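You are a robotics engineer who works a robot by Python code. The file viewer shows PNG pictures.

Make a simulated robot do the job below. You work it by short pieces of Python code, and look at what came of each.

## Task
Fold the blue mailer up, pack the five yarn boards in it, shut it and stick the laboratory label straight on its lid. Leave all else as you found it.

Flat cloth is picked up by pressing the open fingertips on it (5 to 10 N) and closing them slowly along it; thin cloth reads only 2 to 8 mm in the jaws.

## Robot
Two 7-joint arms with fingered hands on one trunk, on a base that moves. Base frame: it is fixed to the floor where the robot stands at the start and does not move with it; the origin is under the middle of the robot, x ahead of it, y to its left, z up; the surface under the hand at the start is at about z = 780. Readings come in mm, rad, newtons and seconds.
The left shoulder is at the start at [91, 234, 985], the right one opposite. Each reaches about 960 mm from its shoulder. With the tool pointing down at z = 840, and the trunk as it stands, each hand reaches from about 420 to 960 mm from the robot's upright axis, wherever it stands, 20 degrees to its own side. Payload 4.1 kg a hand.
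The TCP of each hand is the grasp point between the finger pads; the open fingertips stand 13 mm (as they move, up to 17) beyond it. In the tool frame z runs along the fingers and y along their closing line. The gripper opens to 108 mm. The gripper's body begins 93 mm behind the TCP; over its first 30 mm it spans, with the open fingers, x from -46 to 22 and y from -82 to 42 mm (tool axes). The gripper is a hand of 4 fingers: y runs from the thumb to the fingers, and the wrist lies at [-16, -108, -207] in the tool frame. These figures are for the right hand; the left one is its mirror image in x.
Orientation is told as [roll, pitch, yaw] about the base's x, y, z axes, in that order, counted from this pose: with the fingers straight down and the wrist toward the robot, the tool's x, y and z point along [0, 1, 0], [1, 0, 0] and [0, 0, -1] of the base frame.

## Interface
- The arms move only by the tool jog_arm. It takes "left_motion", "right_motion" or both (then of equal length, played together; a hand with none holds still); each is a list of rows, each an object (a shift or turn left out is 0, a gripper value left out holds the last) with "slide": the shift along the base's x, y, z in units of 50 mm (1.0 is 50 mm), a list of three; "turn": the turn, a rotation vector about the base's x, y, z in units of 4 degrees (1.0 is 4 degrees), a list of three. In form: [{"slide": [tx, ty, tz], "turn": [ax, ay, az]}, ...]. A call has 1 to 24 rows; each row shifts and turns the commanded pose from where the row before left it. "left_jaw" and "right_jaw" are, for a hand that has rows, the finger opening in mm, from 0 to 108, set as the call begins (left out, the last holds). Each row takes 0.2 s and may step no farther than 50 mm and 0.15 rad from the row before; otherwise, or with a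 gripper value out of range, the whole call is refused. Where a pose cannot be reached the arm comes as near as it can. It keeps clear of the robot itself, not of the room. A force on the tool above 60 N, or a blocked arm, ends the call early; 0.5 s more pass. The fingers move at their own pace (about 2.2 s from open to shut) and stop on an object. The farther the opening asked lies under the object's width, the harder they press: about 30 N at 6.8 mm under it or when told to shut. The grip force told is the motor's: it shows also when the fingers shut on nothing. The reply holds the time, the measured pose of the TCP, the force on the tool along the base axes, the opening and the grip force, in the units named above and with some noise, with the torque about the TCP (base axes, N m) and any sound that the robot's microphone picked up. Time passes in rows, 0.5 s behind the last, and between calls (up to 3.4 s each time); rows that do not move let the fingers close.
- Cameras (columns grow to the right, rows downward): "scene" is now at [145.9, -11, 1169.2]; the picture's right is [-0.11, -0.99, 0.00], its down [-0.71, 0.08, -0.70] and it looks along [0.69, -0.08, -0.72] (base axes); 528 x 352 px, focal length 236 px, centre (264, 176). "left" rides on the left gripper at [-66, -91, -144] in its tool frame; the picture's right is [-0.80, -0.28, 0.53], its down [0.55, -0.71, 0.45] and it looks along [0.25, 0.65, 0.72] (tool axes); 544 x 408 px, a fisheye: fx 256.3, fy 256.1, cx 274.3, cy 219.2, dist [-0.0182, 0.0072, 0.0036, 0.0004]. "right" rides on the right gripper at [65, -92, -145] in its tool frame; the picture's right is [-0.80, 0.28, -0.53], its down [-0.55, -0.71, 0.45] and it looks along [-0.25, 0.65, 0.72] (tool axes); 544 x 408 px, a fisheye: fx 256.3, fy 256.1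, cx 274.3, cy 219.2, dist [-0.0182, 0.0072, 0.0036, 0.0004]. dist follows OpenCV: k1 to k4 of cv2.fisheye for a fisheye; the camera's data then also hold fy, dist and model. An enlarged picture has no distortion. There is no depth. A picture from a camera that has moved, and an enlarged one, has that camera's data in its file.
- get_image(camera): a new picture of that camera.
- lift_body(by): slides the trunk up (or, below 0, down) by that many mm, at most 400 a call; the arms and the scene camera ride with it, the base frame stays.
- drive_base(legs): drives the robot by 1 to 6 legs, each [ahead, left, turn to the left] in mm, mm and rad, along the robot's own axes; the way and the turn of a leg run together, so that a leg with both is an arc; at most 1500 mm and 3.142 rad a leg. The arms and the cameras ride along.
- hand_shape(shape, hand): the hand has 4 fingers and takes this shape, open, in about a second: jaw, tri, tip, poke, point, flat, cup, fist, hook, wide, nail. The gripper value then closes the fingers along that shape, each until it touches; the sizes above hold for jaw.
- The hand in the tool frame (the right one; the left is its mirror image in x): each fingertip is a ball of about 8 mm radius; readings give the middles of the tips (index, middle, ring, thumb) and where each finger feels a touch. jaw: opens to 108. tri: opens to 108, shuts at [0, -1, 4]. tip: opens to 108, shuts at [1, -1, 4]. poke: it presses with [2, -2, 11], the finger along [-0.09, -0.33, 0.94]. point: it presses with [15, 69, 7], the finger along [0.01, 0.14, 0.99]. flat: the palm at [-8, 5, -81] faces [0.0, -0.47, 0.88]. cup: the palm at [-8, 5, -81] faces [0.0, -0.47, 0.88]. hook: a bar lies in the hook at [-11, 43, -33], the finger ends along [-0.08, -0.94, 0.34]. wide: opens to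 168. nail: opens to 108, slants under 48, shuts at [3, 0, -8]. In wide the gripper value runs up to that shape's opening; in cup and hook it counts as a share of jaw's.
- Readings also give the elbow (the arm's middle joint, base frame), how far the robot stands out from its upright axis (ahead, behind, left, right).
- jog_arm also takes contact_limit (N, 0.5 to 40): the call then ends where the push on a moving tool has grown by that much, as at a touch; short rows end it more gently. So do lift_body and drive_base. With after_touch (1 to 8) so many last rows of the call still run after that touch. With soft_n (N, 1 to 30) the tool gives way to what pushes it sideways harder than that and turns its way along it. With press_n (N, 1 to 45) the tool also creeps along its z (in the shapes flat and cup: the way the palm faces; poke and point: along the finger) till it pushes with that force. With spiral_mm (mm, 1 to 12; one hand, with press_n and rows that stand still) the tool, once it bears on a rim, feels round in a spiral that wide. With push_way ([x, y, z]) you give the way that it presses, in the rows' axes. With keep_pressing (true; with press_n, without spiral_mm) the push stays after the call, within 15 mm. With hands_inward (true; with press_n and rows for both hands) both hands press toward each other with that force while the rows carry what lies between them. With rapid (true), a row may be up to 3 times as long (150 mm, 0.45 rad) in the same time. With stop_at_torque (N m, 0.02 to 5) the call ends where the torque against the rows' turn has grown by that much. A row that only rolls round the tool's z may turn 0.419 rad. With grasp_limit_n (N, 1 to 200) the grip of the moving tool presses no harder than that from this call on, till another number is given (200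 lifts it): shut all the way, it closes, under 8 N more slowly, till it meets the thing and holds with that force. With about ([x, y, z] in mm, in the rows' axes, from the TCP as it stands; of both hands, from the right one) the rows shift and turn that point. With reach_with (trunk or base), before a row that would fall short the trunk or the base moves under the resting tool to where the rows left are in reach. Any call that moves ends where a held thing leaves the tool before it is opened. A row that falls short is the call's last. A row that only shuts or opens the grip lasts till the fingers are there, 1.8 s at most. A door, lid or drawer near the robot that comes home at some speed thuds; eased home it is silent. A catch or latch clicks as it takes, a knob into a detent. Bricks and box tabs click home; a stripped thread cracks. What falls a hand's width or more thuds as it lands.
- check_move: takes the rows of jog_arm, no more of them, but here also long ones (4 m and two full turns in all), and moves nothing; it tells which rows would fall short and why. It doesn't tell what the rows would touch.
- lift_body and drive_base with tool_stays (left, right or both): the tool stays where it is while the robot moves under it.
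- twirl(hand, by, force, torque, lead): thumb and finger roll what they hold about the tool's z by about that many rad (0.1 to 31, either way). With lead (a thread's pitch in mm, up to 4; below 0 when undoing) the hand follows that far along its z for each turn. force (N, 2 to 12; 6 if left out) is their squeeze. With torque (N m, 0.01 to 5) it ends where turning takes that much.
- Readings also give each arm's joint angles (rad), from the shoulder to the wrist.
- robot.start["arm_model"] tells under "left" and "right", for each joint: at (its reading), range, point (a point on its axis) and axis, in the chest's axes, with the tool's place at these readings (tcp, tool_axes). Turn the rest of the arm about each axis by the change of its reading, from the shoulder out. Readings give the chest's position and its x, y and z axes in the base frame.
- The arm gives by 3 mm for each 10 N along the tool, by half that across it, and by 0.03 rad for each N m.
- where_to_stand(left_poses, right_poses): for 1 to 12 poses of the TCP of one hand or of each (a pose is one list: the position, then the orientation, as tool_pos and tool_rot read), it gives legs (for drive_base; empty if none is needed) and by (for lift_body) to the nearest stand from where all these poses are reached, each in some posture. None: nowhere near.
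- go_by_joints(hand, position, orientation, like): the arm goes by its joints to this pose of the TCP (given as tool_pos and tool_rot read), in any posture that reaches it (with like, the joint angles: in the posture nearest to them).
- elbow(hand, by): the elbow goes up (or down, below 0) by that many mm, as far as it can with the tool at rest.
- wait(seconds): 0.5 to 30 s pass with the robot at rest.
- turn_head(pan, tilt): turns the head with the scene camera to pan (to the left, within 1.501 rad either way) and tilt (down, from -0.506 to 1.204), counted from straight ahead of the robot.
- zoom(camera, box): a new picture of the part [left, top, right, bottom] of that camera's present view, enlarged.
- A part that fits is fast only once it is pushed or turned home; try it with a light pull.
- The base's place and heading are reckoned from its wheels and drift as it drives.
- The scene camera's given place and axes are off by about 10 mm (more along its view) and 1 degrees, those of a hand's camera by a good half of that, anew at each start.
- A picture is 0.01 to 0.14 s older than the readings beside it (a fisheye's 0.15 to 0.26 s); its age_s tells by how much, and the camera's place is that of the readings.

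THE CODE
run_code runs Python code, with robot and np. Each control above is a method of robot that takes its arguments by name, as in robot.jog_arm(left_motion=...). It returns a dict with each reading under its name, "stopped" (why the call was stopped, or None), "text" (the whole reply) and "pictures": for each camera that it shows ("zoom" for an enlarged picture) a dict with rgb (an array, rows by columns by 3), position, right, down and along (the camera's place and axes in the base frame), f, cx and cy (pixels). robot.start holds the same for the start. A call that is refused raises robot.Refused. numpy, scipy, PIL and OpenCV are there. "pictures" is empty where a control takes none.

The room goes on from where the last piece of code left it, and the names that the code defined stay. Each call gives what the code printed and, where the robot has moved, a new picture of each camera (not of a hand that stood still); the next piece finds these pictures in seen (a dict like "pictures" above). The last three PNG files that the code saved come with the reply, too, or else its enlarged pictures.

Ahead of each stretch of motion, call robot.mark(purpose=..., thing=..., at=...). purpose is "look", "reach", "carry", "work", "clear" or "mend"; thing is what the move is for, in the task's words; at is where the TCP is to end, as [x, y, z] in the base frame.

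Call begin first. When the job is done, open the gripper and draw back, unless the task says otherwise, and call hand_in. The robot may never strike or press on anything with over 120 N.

Request:
begin()

```text
The code runs in /workdir/runs/start0.
clock: 0.0
left_tool_pos: [635.5, 224.6, 1040.6]
left_tool_rot: [0.0, 0.0, 0.001]
left_ft_force: [0.3, 0.1, 0.5]
left_ft_torque: [-0.02, 0.0, -0.02]
left_width: 107.5
left_grasp_force: 0.1
left_shape: jaw
left_fingertips: [[-9.1, 61.3, 3.9], [10.1, 61.8, 3.9], [27.6, 62.2, -0.3], [7.0, -60.7, 2.4]]
left_joint angles: [1.363, 0.976, -0.518, 1.963, 1.22, -1.946, 1.04]
left_elbow: [399.6, 463.4, 1015.1]
right_tool_pos: [623.6, -318.8, 1025.6]
right_tool_rot: [-0.002, 0.003, 0.001]
right_ft_force: [-0.2, -0.5, 0.0]
right_ft_torque: [0.0, 0.0, -0.01]
right_width: 107.8
right_grasp_force: 0.1
right_shape: jaw
right_fingertips: [[9.4, 61.6, 4.1], [-9.6, 62.1, 4.2], [-28.1, 61.8, -0.2], [-7.0, -61.1, 1.7]]
right_joint angles: [1.381, 1.302, -0.623, 1.593, -1.77, 1.653, -2.585]
right_elbow: [314.5, -539.2, 1063.0]
trunk travel left (down, up): [-475.0, 465.0]
robot x, y, heading: [0.5, -1.4, -0.001]
stands out: [717.0, 289.0, 543.0, 616.0]
chest position: [4.1, -0.7, 968.9]
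chest axes: [[1.0, 0.0, -0.0043], [0.0, 1.0, 0.0005], [0.0043, -0.0005, 1.0]]
head pan, tilt: [-0.115, 0.794]
at 0 s; pictures: scene, right, left
```

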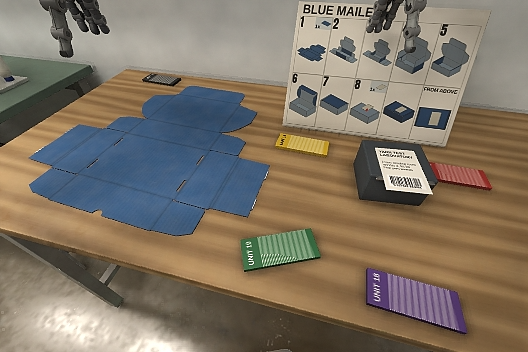

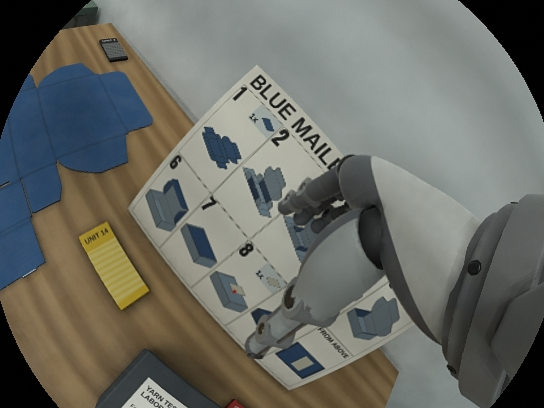

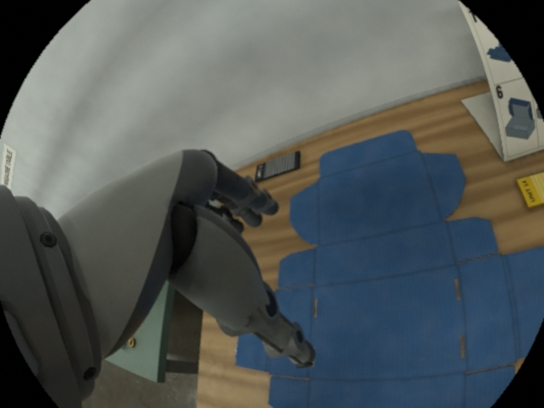

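```python
from PIL import Image
import os, cv2
print(robot.start.keys())
print(robot.start['pictures']['scene'].keys())
def save(p,name,scale=1):
    im=Image.fromarray(p['rgb'] if isinstance(p,dict) else p)
    if scale!=1: im=im.resize((int(im.width*scale),int(im.height*scale)),Image.LANCZOS)
    im.save(name)
r=robot.zoom(camera='scene',box=[280,0,500,150])
print(r['text'])
z=r['pictures']['zoom']; print({k:(v if k!='rgb' else v.shape) for k,v in z.items()})
save(z,'z1.png')
r=robot.zoom(camera='scene',box=[285,10,400,87]);save(r['pictures']['zoom'],'z2.png')
r=robot.zoom(camera='scene',box=[280,65,400,145]);save(r['pictures']['zoom'],'z3.png')
```

```text
dict_keys(['stopped', 'text', 'clock', 'left_tool_pos', 'left_tool_rot', 'left_ft_force', 'left_ft_torque', 'left_width', 'left_grasp_force', 'left_shape', 'left_fingertips', 'left_joint angles', 'left_elbow', 'right_tool_pos', 'right_tool_rot', 'right_ft_force', 'right_ft_torque', 'right_width', 'right_grasp_force', 'right_shape', 'right_fingertips', 'right_joint angles', 'right_elbow', 'trunk travel left (down, up)', 'robot x, y, heading', 'stands out', 'chest position', 'chest axes', 'head pan, tilt', 'pictures', 'arm_model'])
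dict_keys(['position', 'right', 'down', 'along', 'f', 'cx', 'cy', 'age_s', 'rgb'])
2.35 times; it has an f, cx and cy of its own
{'position': array([ 145.9,  -11. , 1169.2]), 'right': array([-0.1143, -0.9934,  0.    ]), 'down': array([-0.7121,  0.0819, -0.6973]), 'along': array([ 0.6927, -0.0797, -0.7168]), 'f': 554.7, 'cx': -31.7, 'cy': 413.0, 'age_s': 0.049, 'rgb': (352, 528, 3)}
at 0 s; pictures: z1.png, z2.png, z3.png
```

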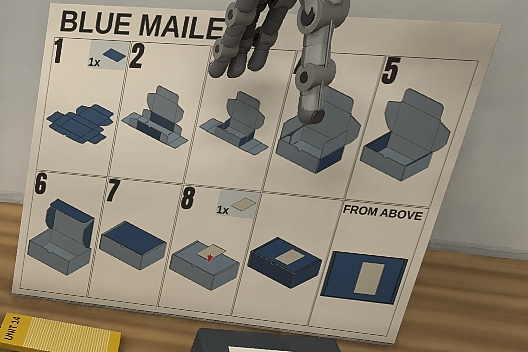

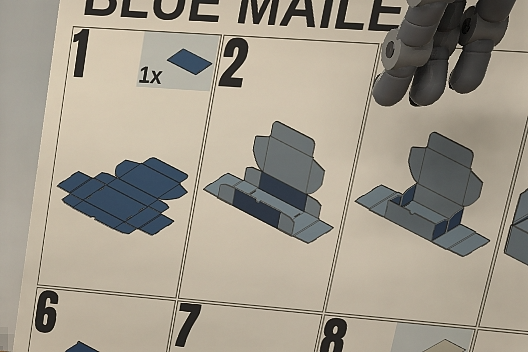

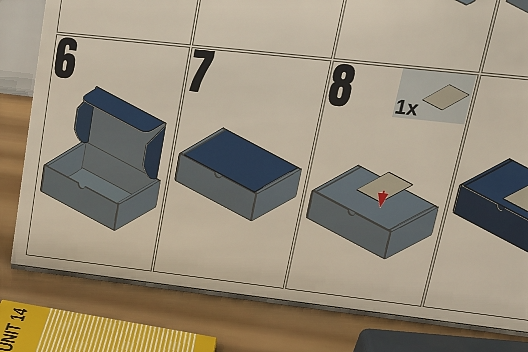

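```python
def zoom(cam,box,name=None,scale=1):
    r=robot.zoom(camera=cam,box=box); z=r['pictures']['zoom']
    if name: save(z,name,scale)
    return z
zoom('scene',[385,20,485,90],'z1.png',2)
zoom('scene',[370,75,470,145],'z2.png',2)
zoom('scene',[325,25,400,75],'z3.png',2)
```

```text
at 0 s; pictures: z1.png, z2.png, z3.png
```

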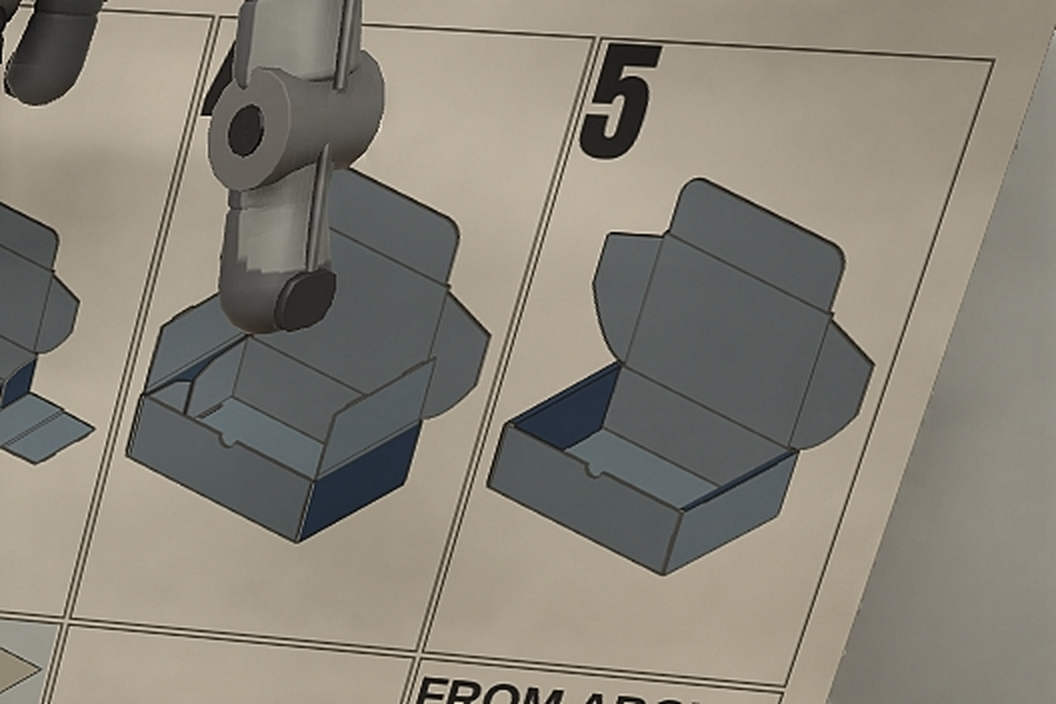

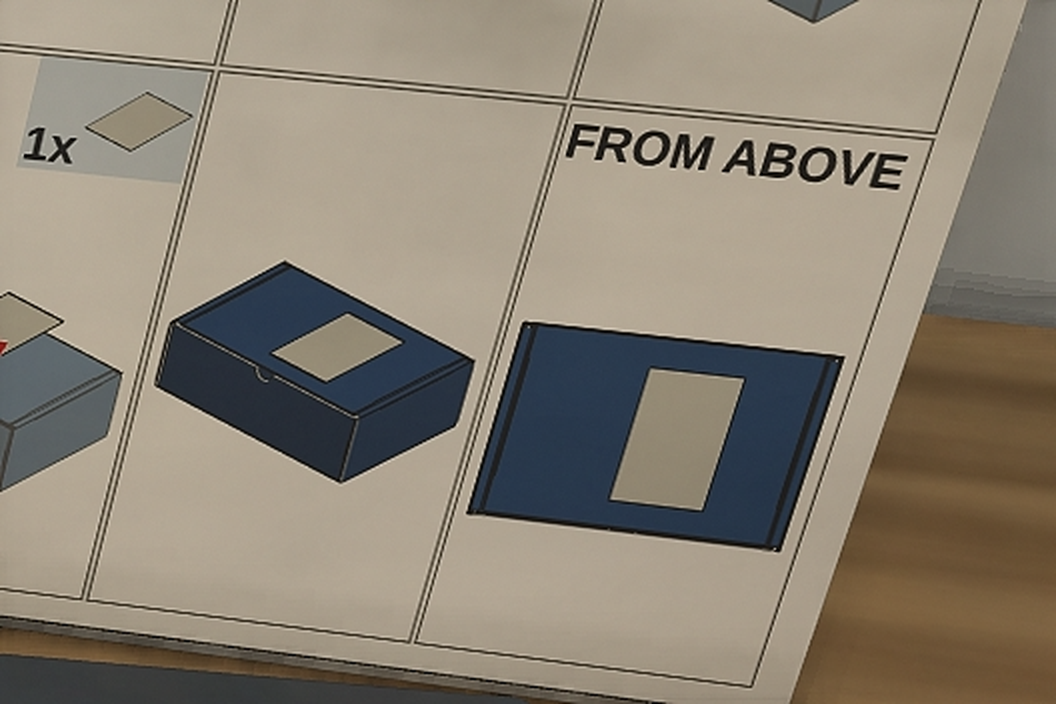

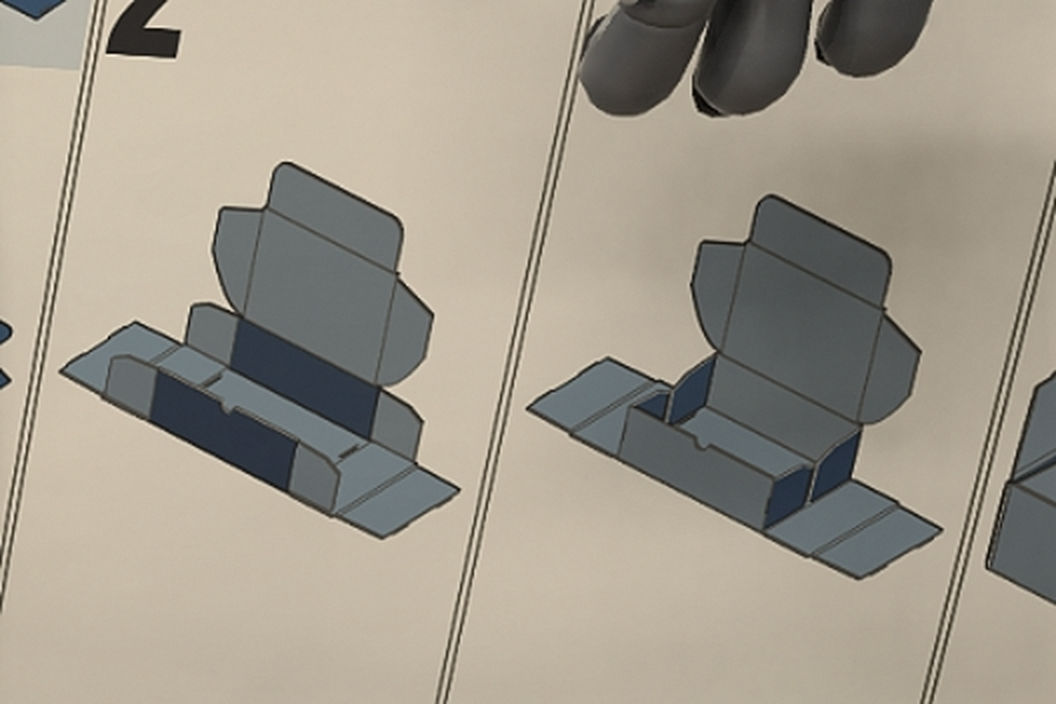

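```python
zA=zoom('scene',[20,75,290,255],'z1.png',2)
zB=zoom('scene',[340,125,500,230],'z2.png',2)
zC=zoom('left',[220,110,544,408],'z3.png',2)
print({k:(v if k!='rgb' else v.shape) for k,v in zC.items()})
print({k:(v if k!='rgb' else v.shape) for k,v in robot.start['pictures']['left'].items()})
print(robot.start['arm_model'])
```

```text
{'position': array([ 543.4,  159.8, 1185.6]), 'right': array([-0.2837, -0.7974, -0.5326]), 'down': array([-0.7072,  0.5491, -0.4454]), 'along': array([ 0.6475,  0.2503, -0.7197]), 'f': 126.8, 'cx': 271.8, 'cy': 271.8, 'age_s': 0.233, 'rgb': (544, 544, 3)}
{'position': array([ 543.4,  159.8, 1185.6]), 'right': array([-0.2837, -0.7974, -0.5326]), 'down': array([-0.7072,  0.5491, -0.4454]), 'along': array([ 0.6475,  0.2503, -0.7197]), 'f': 256.3, 'cx': 274.3, 'cy': 219.2, 'fy': 256.1, 'dist': array([-0.0182,  0.0072,  0.0036,  0.0004]), 'model': 'fisheye', 'age_s': 0.233, 'rgb': (408, 544, 3)}
{'left': {'at': [1.36328, 0.97616, -0.51801, 1.96384, 1.21946, -1.94657, 1.04091], 'range': [[-1.15192, 2.96706], [-0.40143, 2.56563], [-2.56563, 2.56563], [0.03491, 2.51327], [-2.86234, 2.86234], [-2.00713, 2.00713], [-3.00197, 3.00197]], 'point': [[65.9, 166.1, 0.5], [87.1, 234.6, 17.1], [174.7, 308.8, 21.0], [394.4, 462.8, 50.4], [438.3, 389.6, 120.1], [516.8, 242.4, 283.9], [550.2, 242.4, 240.2]], 'axis': [[0.0013, -0.9555, -0.295], [0.2021, -0.2887, 0.9358], [-0.7631, -0.6454, -0.0343], [0.4333, -0.4714, -0.7681], [-0.1507, 0.8024, -0.5774], [-0.6852, -0.5059, -0.5241], [-0.6076, 0.0001, 0.7942]], 'slides': [False, False, False, False, False, False, False], 'tcp': [626.5, 226.2, 77.7], 'tool_axes': [[-0.0003, 1.0, -0.0004], [1.0, 0.0003, 0.0073], [0.0073, -0.0004, -1.0]]}, 'right': {'at': [1.38003, 1.30219, -0.62238, 1.59383, -1.76924, 1.65318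, -2.58466], 'range': [[-1.15192, 2.96706], [-0.40143, 2.56563], [-2.56563, 2.56563], [0.03491, 2.51327], [-2.86234, 2.86234], [-2.00713, 2.00713], [-3.00197, 3.00197]], 'point': [[65.9, -165.2, 0.7], [87.1, -233.6, 17.6], [147.8, -329.5, 35.3], [309.3, -537.3, 95.1], [392.1, -507.5, 161.5], [504.2, -333.8, 270.6], [537.6, -333.8, 226.9]], 'axis': [[-0.0013, -0.9552, 0.296], [-0.1855, -0.2906, -0.9387], [0.528, -0.8351, 0.1542], [-0.5652, -0.21, 0.7978], [0.6216, 0.5275, 0.5791], [-0.4204, 0.8485, -0.3216], [0.6077, 0.0, -0.7942]], 'slides': [False, False, False, False, False, False, False], 'tcp': [613.9, -317.6, 64.4], 'tool_axes': [[-0.0006, 1.0, -0.0004], [1.0, 0.0006, 0.0073], [0.0073, -0.0004, -1.0]]}}
at 0 s; pictures: z1.png, z2.png, z3.png
```

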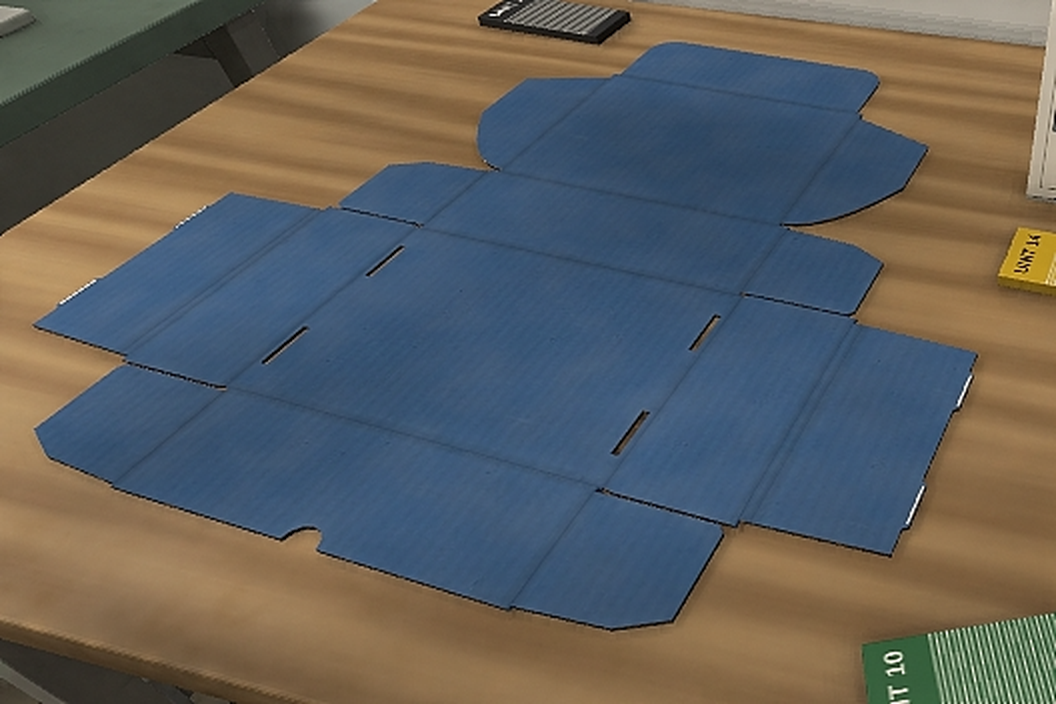

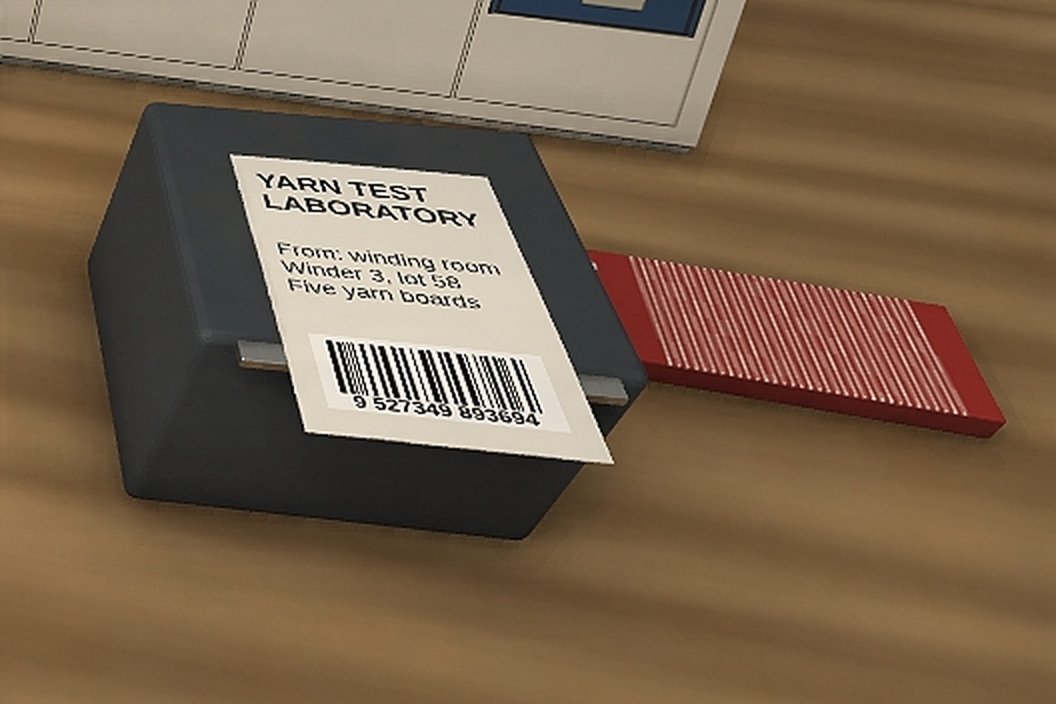

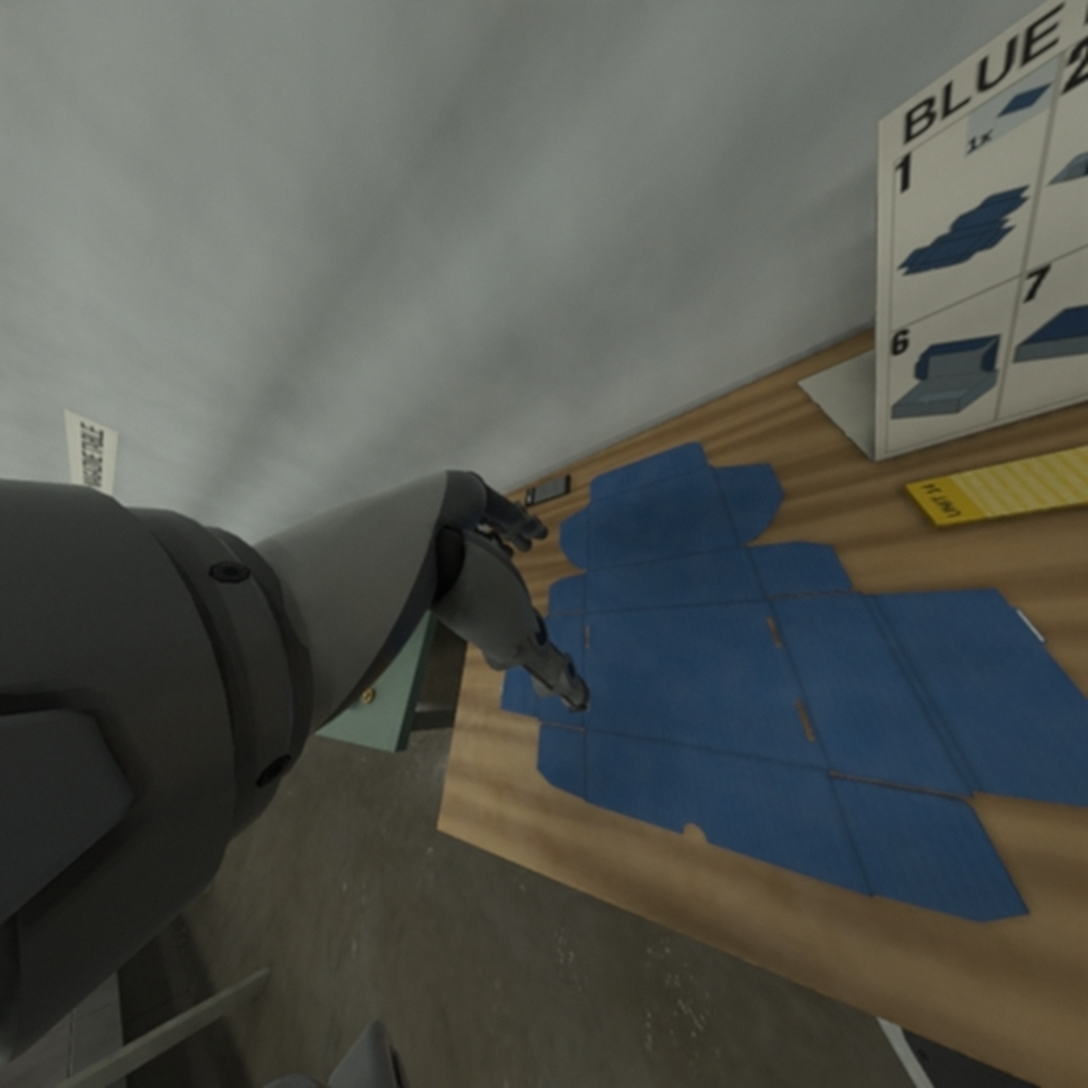

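```python
from PIL import ImageDraw
from scipy.spatial.transform import Rotation as Rot
np.set_printoptions(precision=1,suppress=True,linewidth=160)
def proj(p,P):
    P=np.asarray(P,float); d=P-p['position']
    x=d@p['right']; y=d@p['down']; z=d@p['along']
    if p.get('model')=='fisheye':
        r=np.hypot(x,y); th=np.arctan2(r,z); k=p['dist']
        td=th*(1+k[0]*th**2+k[1]*th**4+k[2]*th**6+k[3]*th**8)
        s=td/np.maximum(r,1e-9)
        return np.stack([p['cx']+p['f']*x*s,p['cy']+p['fy']*y*s],-1)
    z=np.where(z>1,z,np.nan)
    return np.stack([p['cx']+p['f']*x/z,p['cy']+p['f']*y/z],-1)
def ray(p,uv):
    u,v=uv
    if p.get('model')=='fisheye':
        a=(u-p['cx'])/p['f']; b=(v-p['cy'])/p['fy']; td=np.hypot(a,b); k=p['dist']; th=td
        for i in range(20): th=td/(1+k[0]*th**2+k[1]*th**4+k[2]*th**6+k[3]*th**8)
        s=np.sin(th)/max(td,1e-9); d=a*s*p['right']+b*s*p['down']+np.cos(th)*p['along']
    else:
        d=(u-p['cx'])/p['f']*p['right']+(v-p['cy'])/p['f']*p['down']+p['along']
    return d/np.linalg.norm(d)
def bp(p,uv,z=780):
    d=ray(p,uv); t=(z-p['position'][2])/d[2]; return p['position']+t*d
def tri(*obs):
    A=np.zeros((3,3));b=np.zeros(3)
    for p,uv in obs:
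        d=ray(p,uv); M=np.eye(3)-np.outer(d,d); A+=M; b+=M@p['position']
    X=np.linalg.solve(A,b)
    res=[np.linalg.norm(np.cross(X-p['position'],ray(p,uv))) for p,uv in obs]
    return X,res
def ortho(p,xr,yr,z=780,s=1.5,name=None,grid=50):
    xs=np.arange(xr[1],xr[0],-1/s); ys=np.arange(yr[1],yr[0],-1/s)
    X,Y=np.meshgrid(xs,ys,indexing='ij'); P=np.stack([X,Y,np.full_like(X,z)],-1)
    uv=np.nan_to_num(proj(p,P),nan=-10).astype(np.float32)
    im=cv2.remap(p['rgb'],uv[...,0],uv[...,1],cv2.INTER_CUBIC)
    I=Image.fromarray(im); D=ImageDraw.Draw(I,'RGBA')
    if grid:
        for x in range(int(np.ceil(xr[0]/grid)*grid),int(xr[1]),grid):
            r=(xr[1]-x)*s; D.line([(0,r),(I.width,r)],fill=(255,255,255,60)); D.text((2,r),str(x),fill=(255,255,0,255))
        for y in range(int(np.ceil(yr[0]/grid)*grid),int(yr[1]),grid):
            c=(yr[1]-y)*s; D.line([(c,0),(c,I.height)],fill=(255,255,255,60)); D.text((c+2,2),str(y),fill=(255,255,0,255))
    if name: I.save(name)
    return np.array(I)
S0=robot.start['pictures']
ortho(S0['scene'],(250,1100),(-600,700),s=1,name='z1.png')
ortho(zA,(330,1000),(-80,600),s=1.6,name='z2.png')
ortho(S0['left'],(330,1000),(-80,600),s=1.6,name='z3.png');
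```

```text
at 0 s; pictures: z1.png, z2.png, z3.png
```

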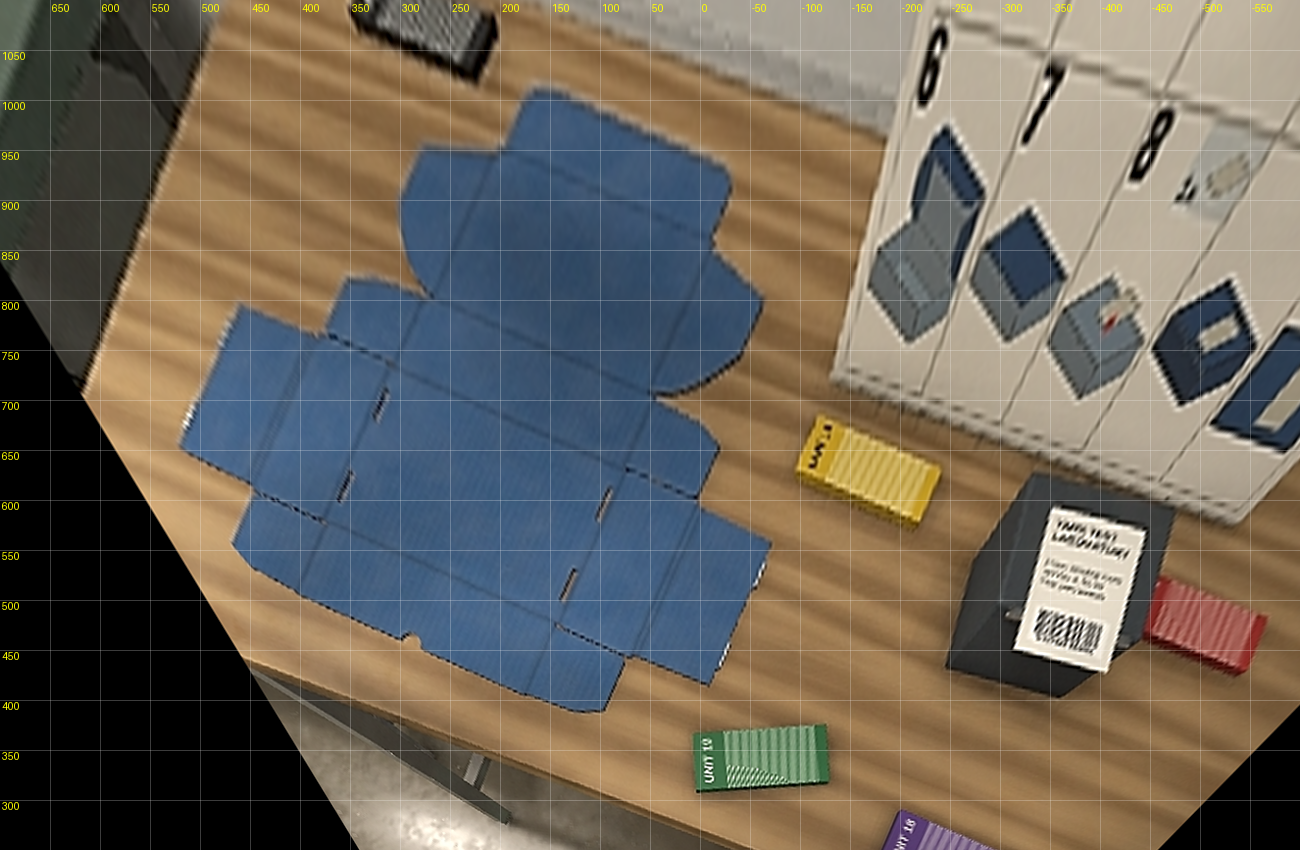

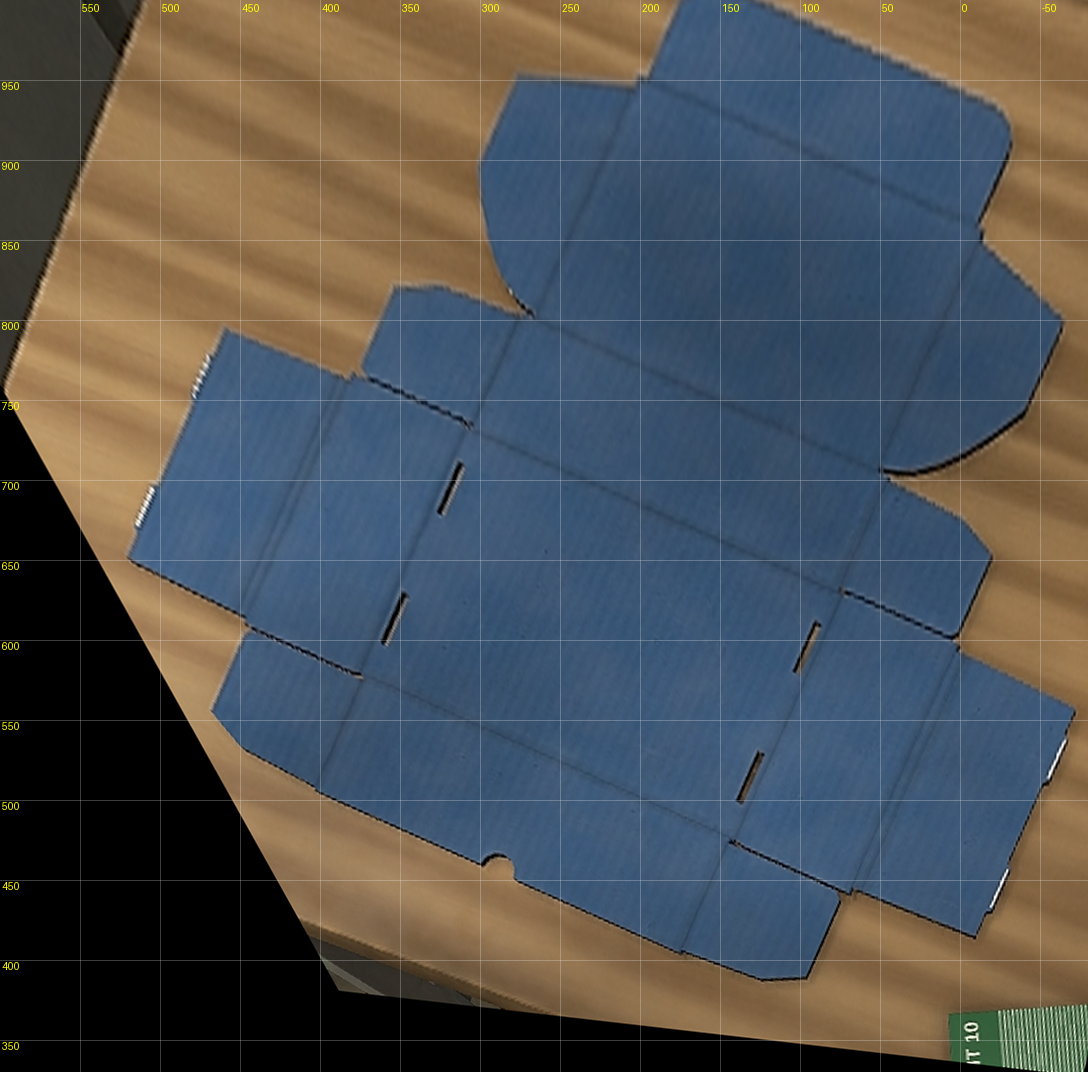

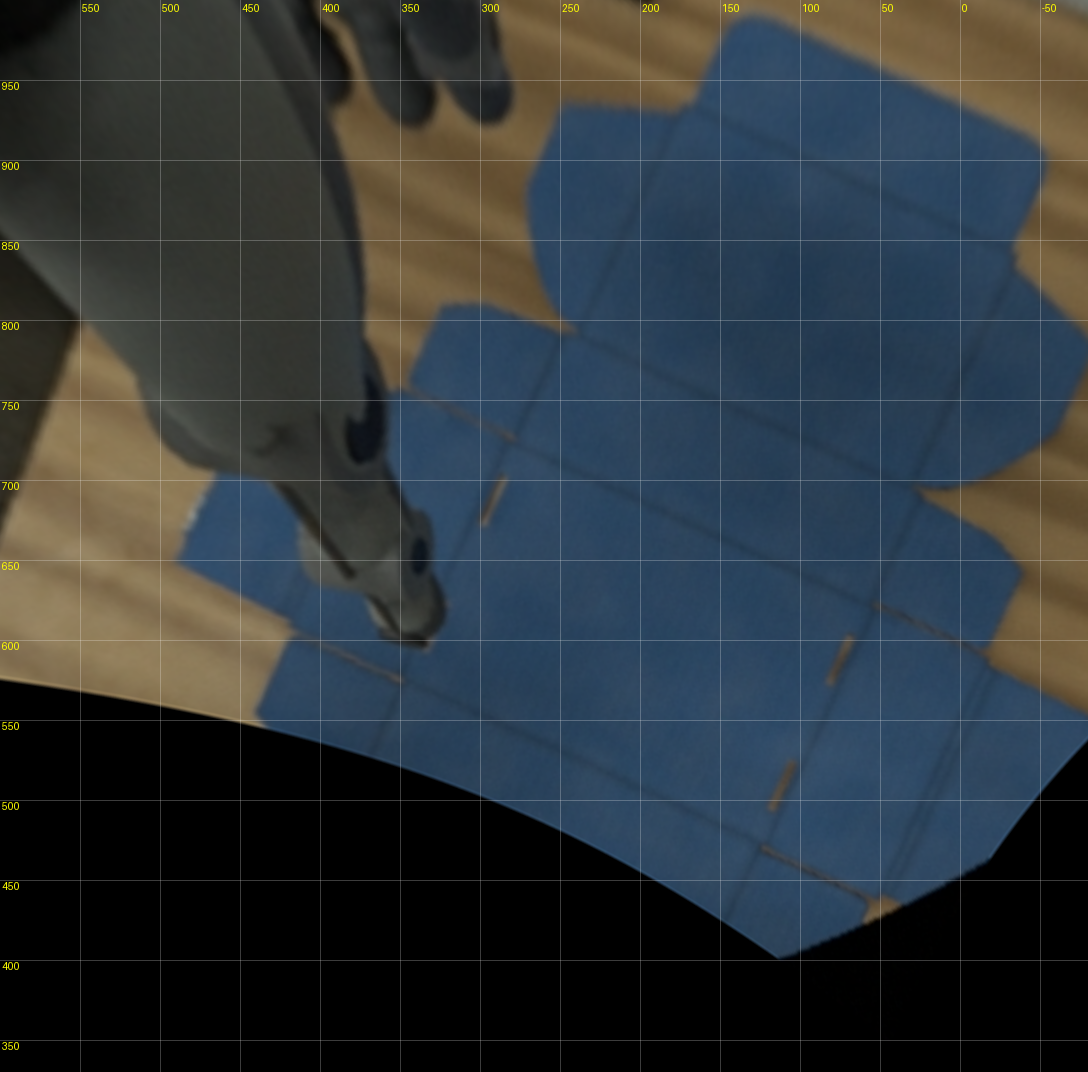

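```python
z1=zoom('scene',[190,165,278,224],'z1.png',2)
z2=zoom('scene',[190,88,278,147],'z2.png',2)
z3=zoom('scene',[80,190,168,249],'z3.png',2)
```

```text
at 0 s; pictures: z1.png, z2.png, z3.png
```

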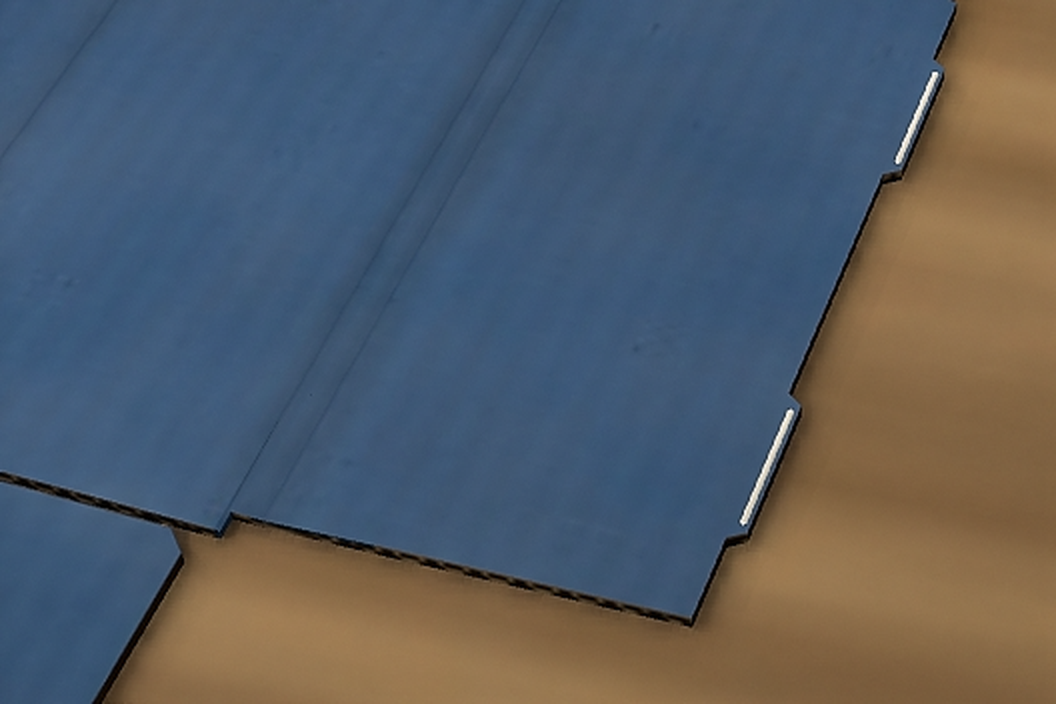

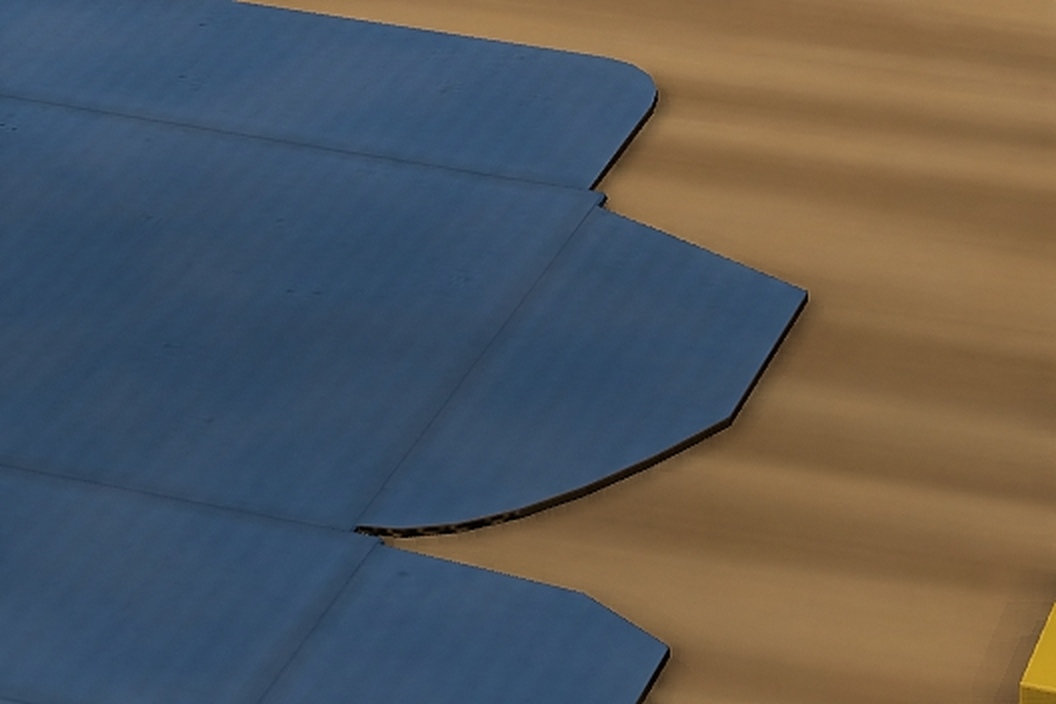

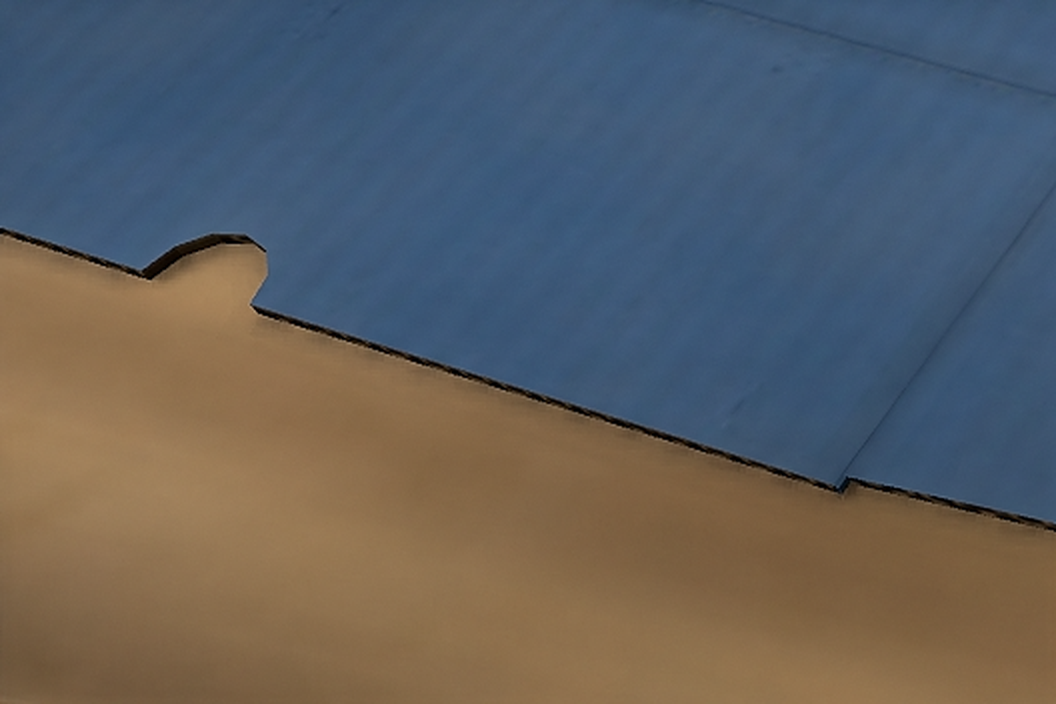

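```python
z1=zoom('scene',[35,0,125,60],'z1.png',2)
z2=zoom('scene',[352,0,442,60],'z2.png',2)
z3=zoom('right',[220,140,420,380],'z3.png',2)
```

```text
at 0 s; pictures: z1.png, z2.png, z3.png
```

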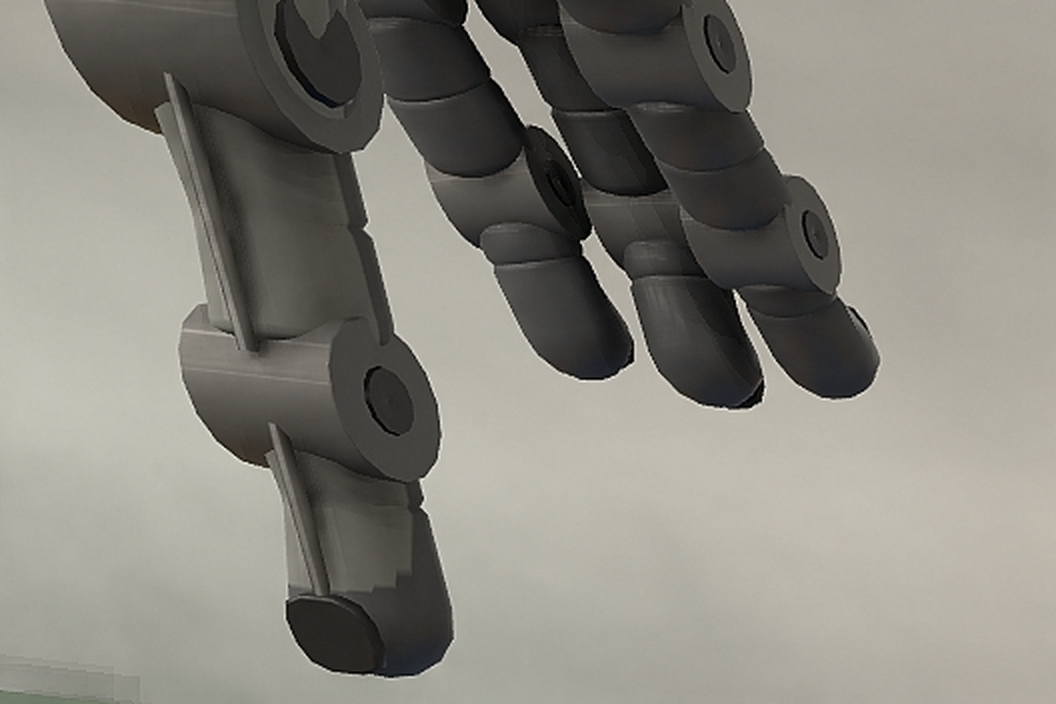

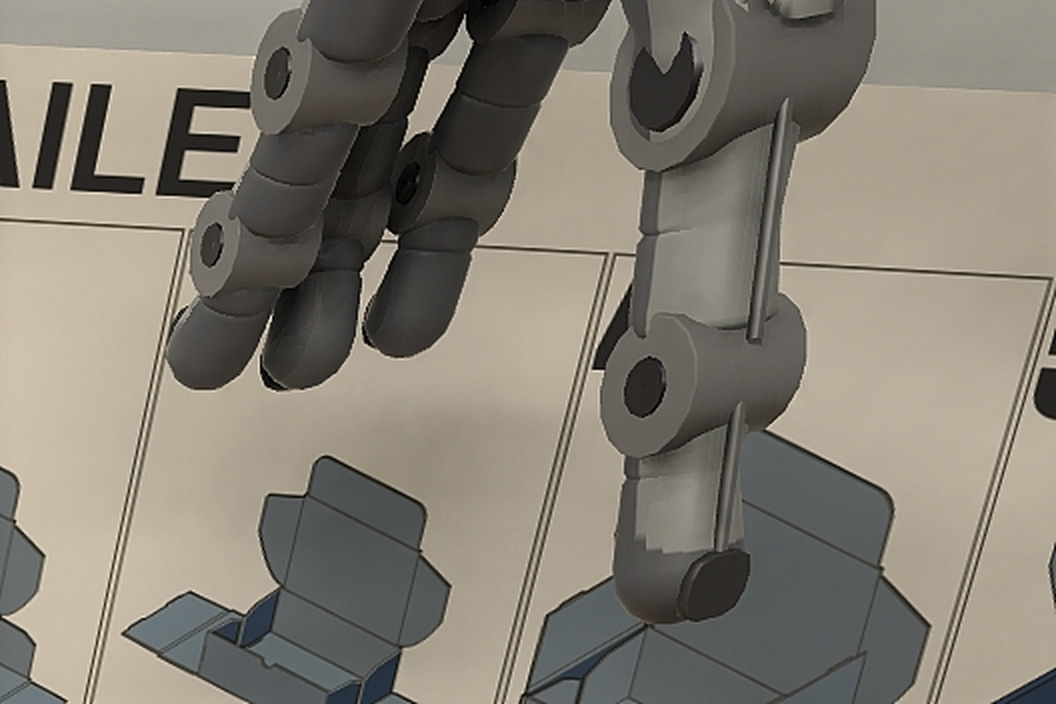

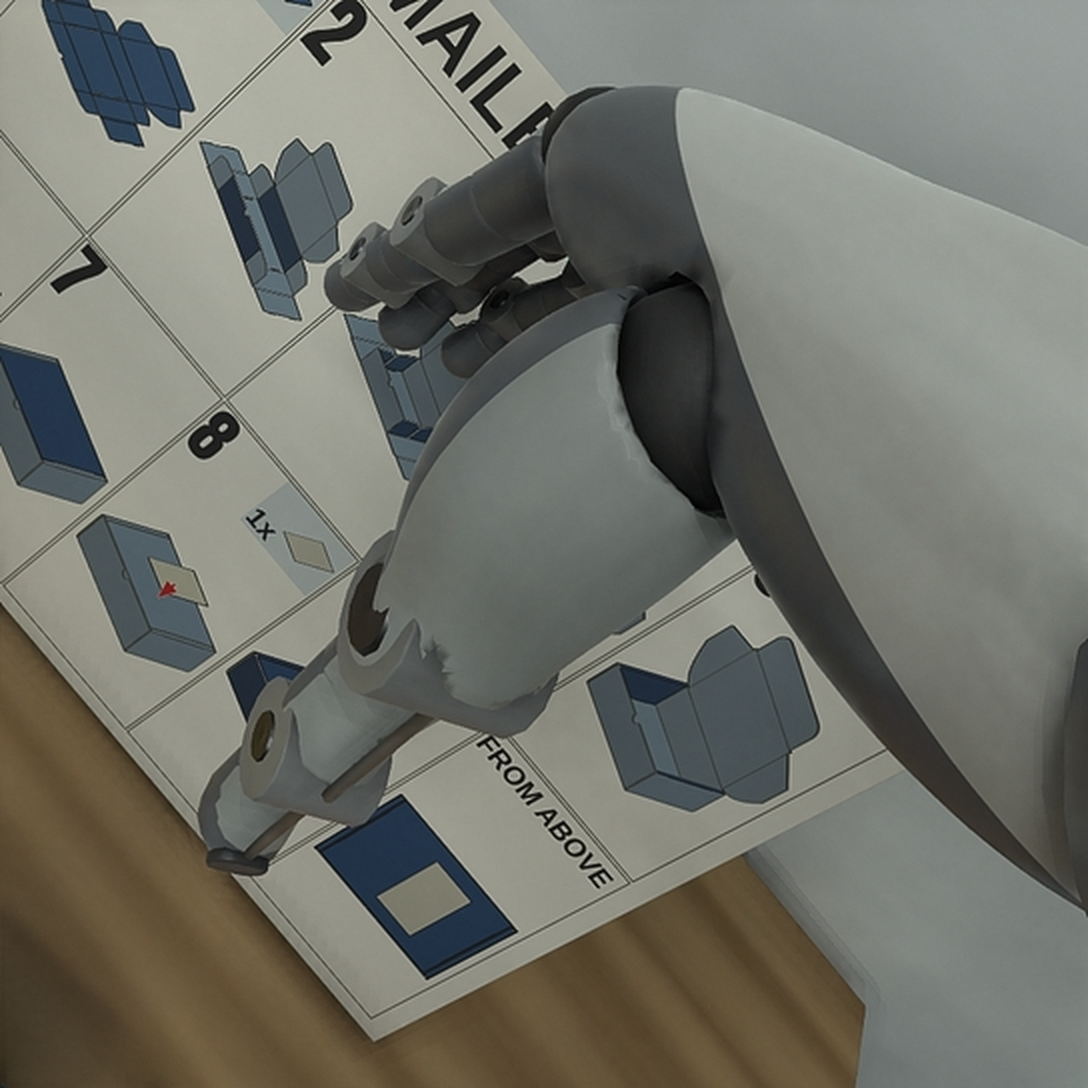

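```python
R0=np.array([[0,1,0],[1,0,0],[0,0,-1.]])
def rpy2R(rpy): return Rot.from_euler('xyz',rpy).as_matrix()@R0
def R2rpy(R): return Rot.from_matrix(R@R0.T).as_euler('xyz')
def tips(st,h):
    R=rpy2R(st[h+'_tool_rot']); return np.array(st[h+'_tool_pos'])+np.array(st[h+'_fingertips'])@R.T
def overlay(p,pts=(),lines=(),name=None,scale=2,rad=None):
    I=Image.fromarray(p['rgb']).resize((p['rgb'].shape[1]*scale,p['rgb'].shape[0]*scale),Image.LANCZOS); D=ImageDraw.Draw(I)
    for P in pts:
        u,v=(proj(p,P)+0.5)*scale
        if not np.isfinite(u): continue
        r=3 if rad is None else rad*p['f']/np.dot(P-p['position'],p['along'])*scale
        D.ellipse([u-r,v-r,u+r,v+r],outline=(255,0,0))
    for L in lines:
        L=np.array(L,float); Q=np.concatenate([np.linspace(L[i],L[i+1],8) for i in range(len(L)-1)])
        uv=(proj(p,Q)+0.5)*scale; uv=uv[np.isfinite(uv[:,0])]
        if len(uv)>1: D.line([tuple(a) for a in uv],fill=(255,255,0),width=1)
    if name: I.save(name)
    return I
st0=robot.start
overlay(z1,tips(st0,'left'),name='z1.png',rad=8)
overlay(z2,tips(st0,'right'),name='z2.png',rad=8)
overlay(z3,tips(st0,'right'),name='z3.png',rad=8)
zTL,zTR,zTRr=z1,z2,z3
print(tips(st0,'left'),tips(st0,'right'))
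print([m for m in dir(robot) if not m.startswith('_')])
```

```text
[[ 696.8  215.6 1036.7]
 [ 697.3  234.8 1036.7]
 [ 697.7  252.3 1040.9]
 [ 574.8  231.5 1038.2]] [[ 685.2 -309.3 1021.3]
 [ 685.7 -328.3 1021.2]
 [ 685.4 -346.8 1025.7]
 [ 562.5 -325.9 1024.1]]
['Refused', 'start']
at 0 s; pictures: z1.png, z2.png, z3.png
```

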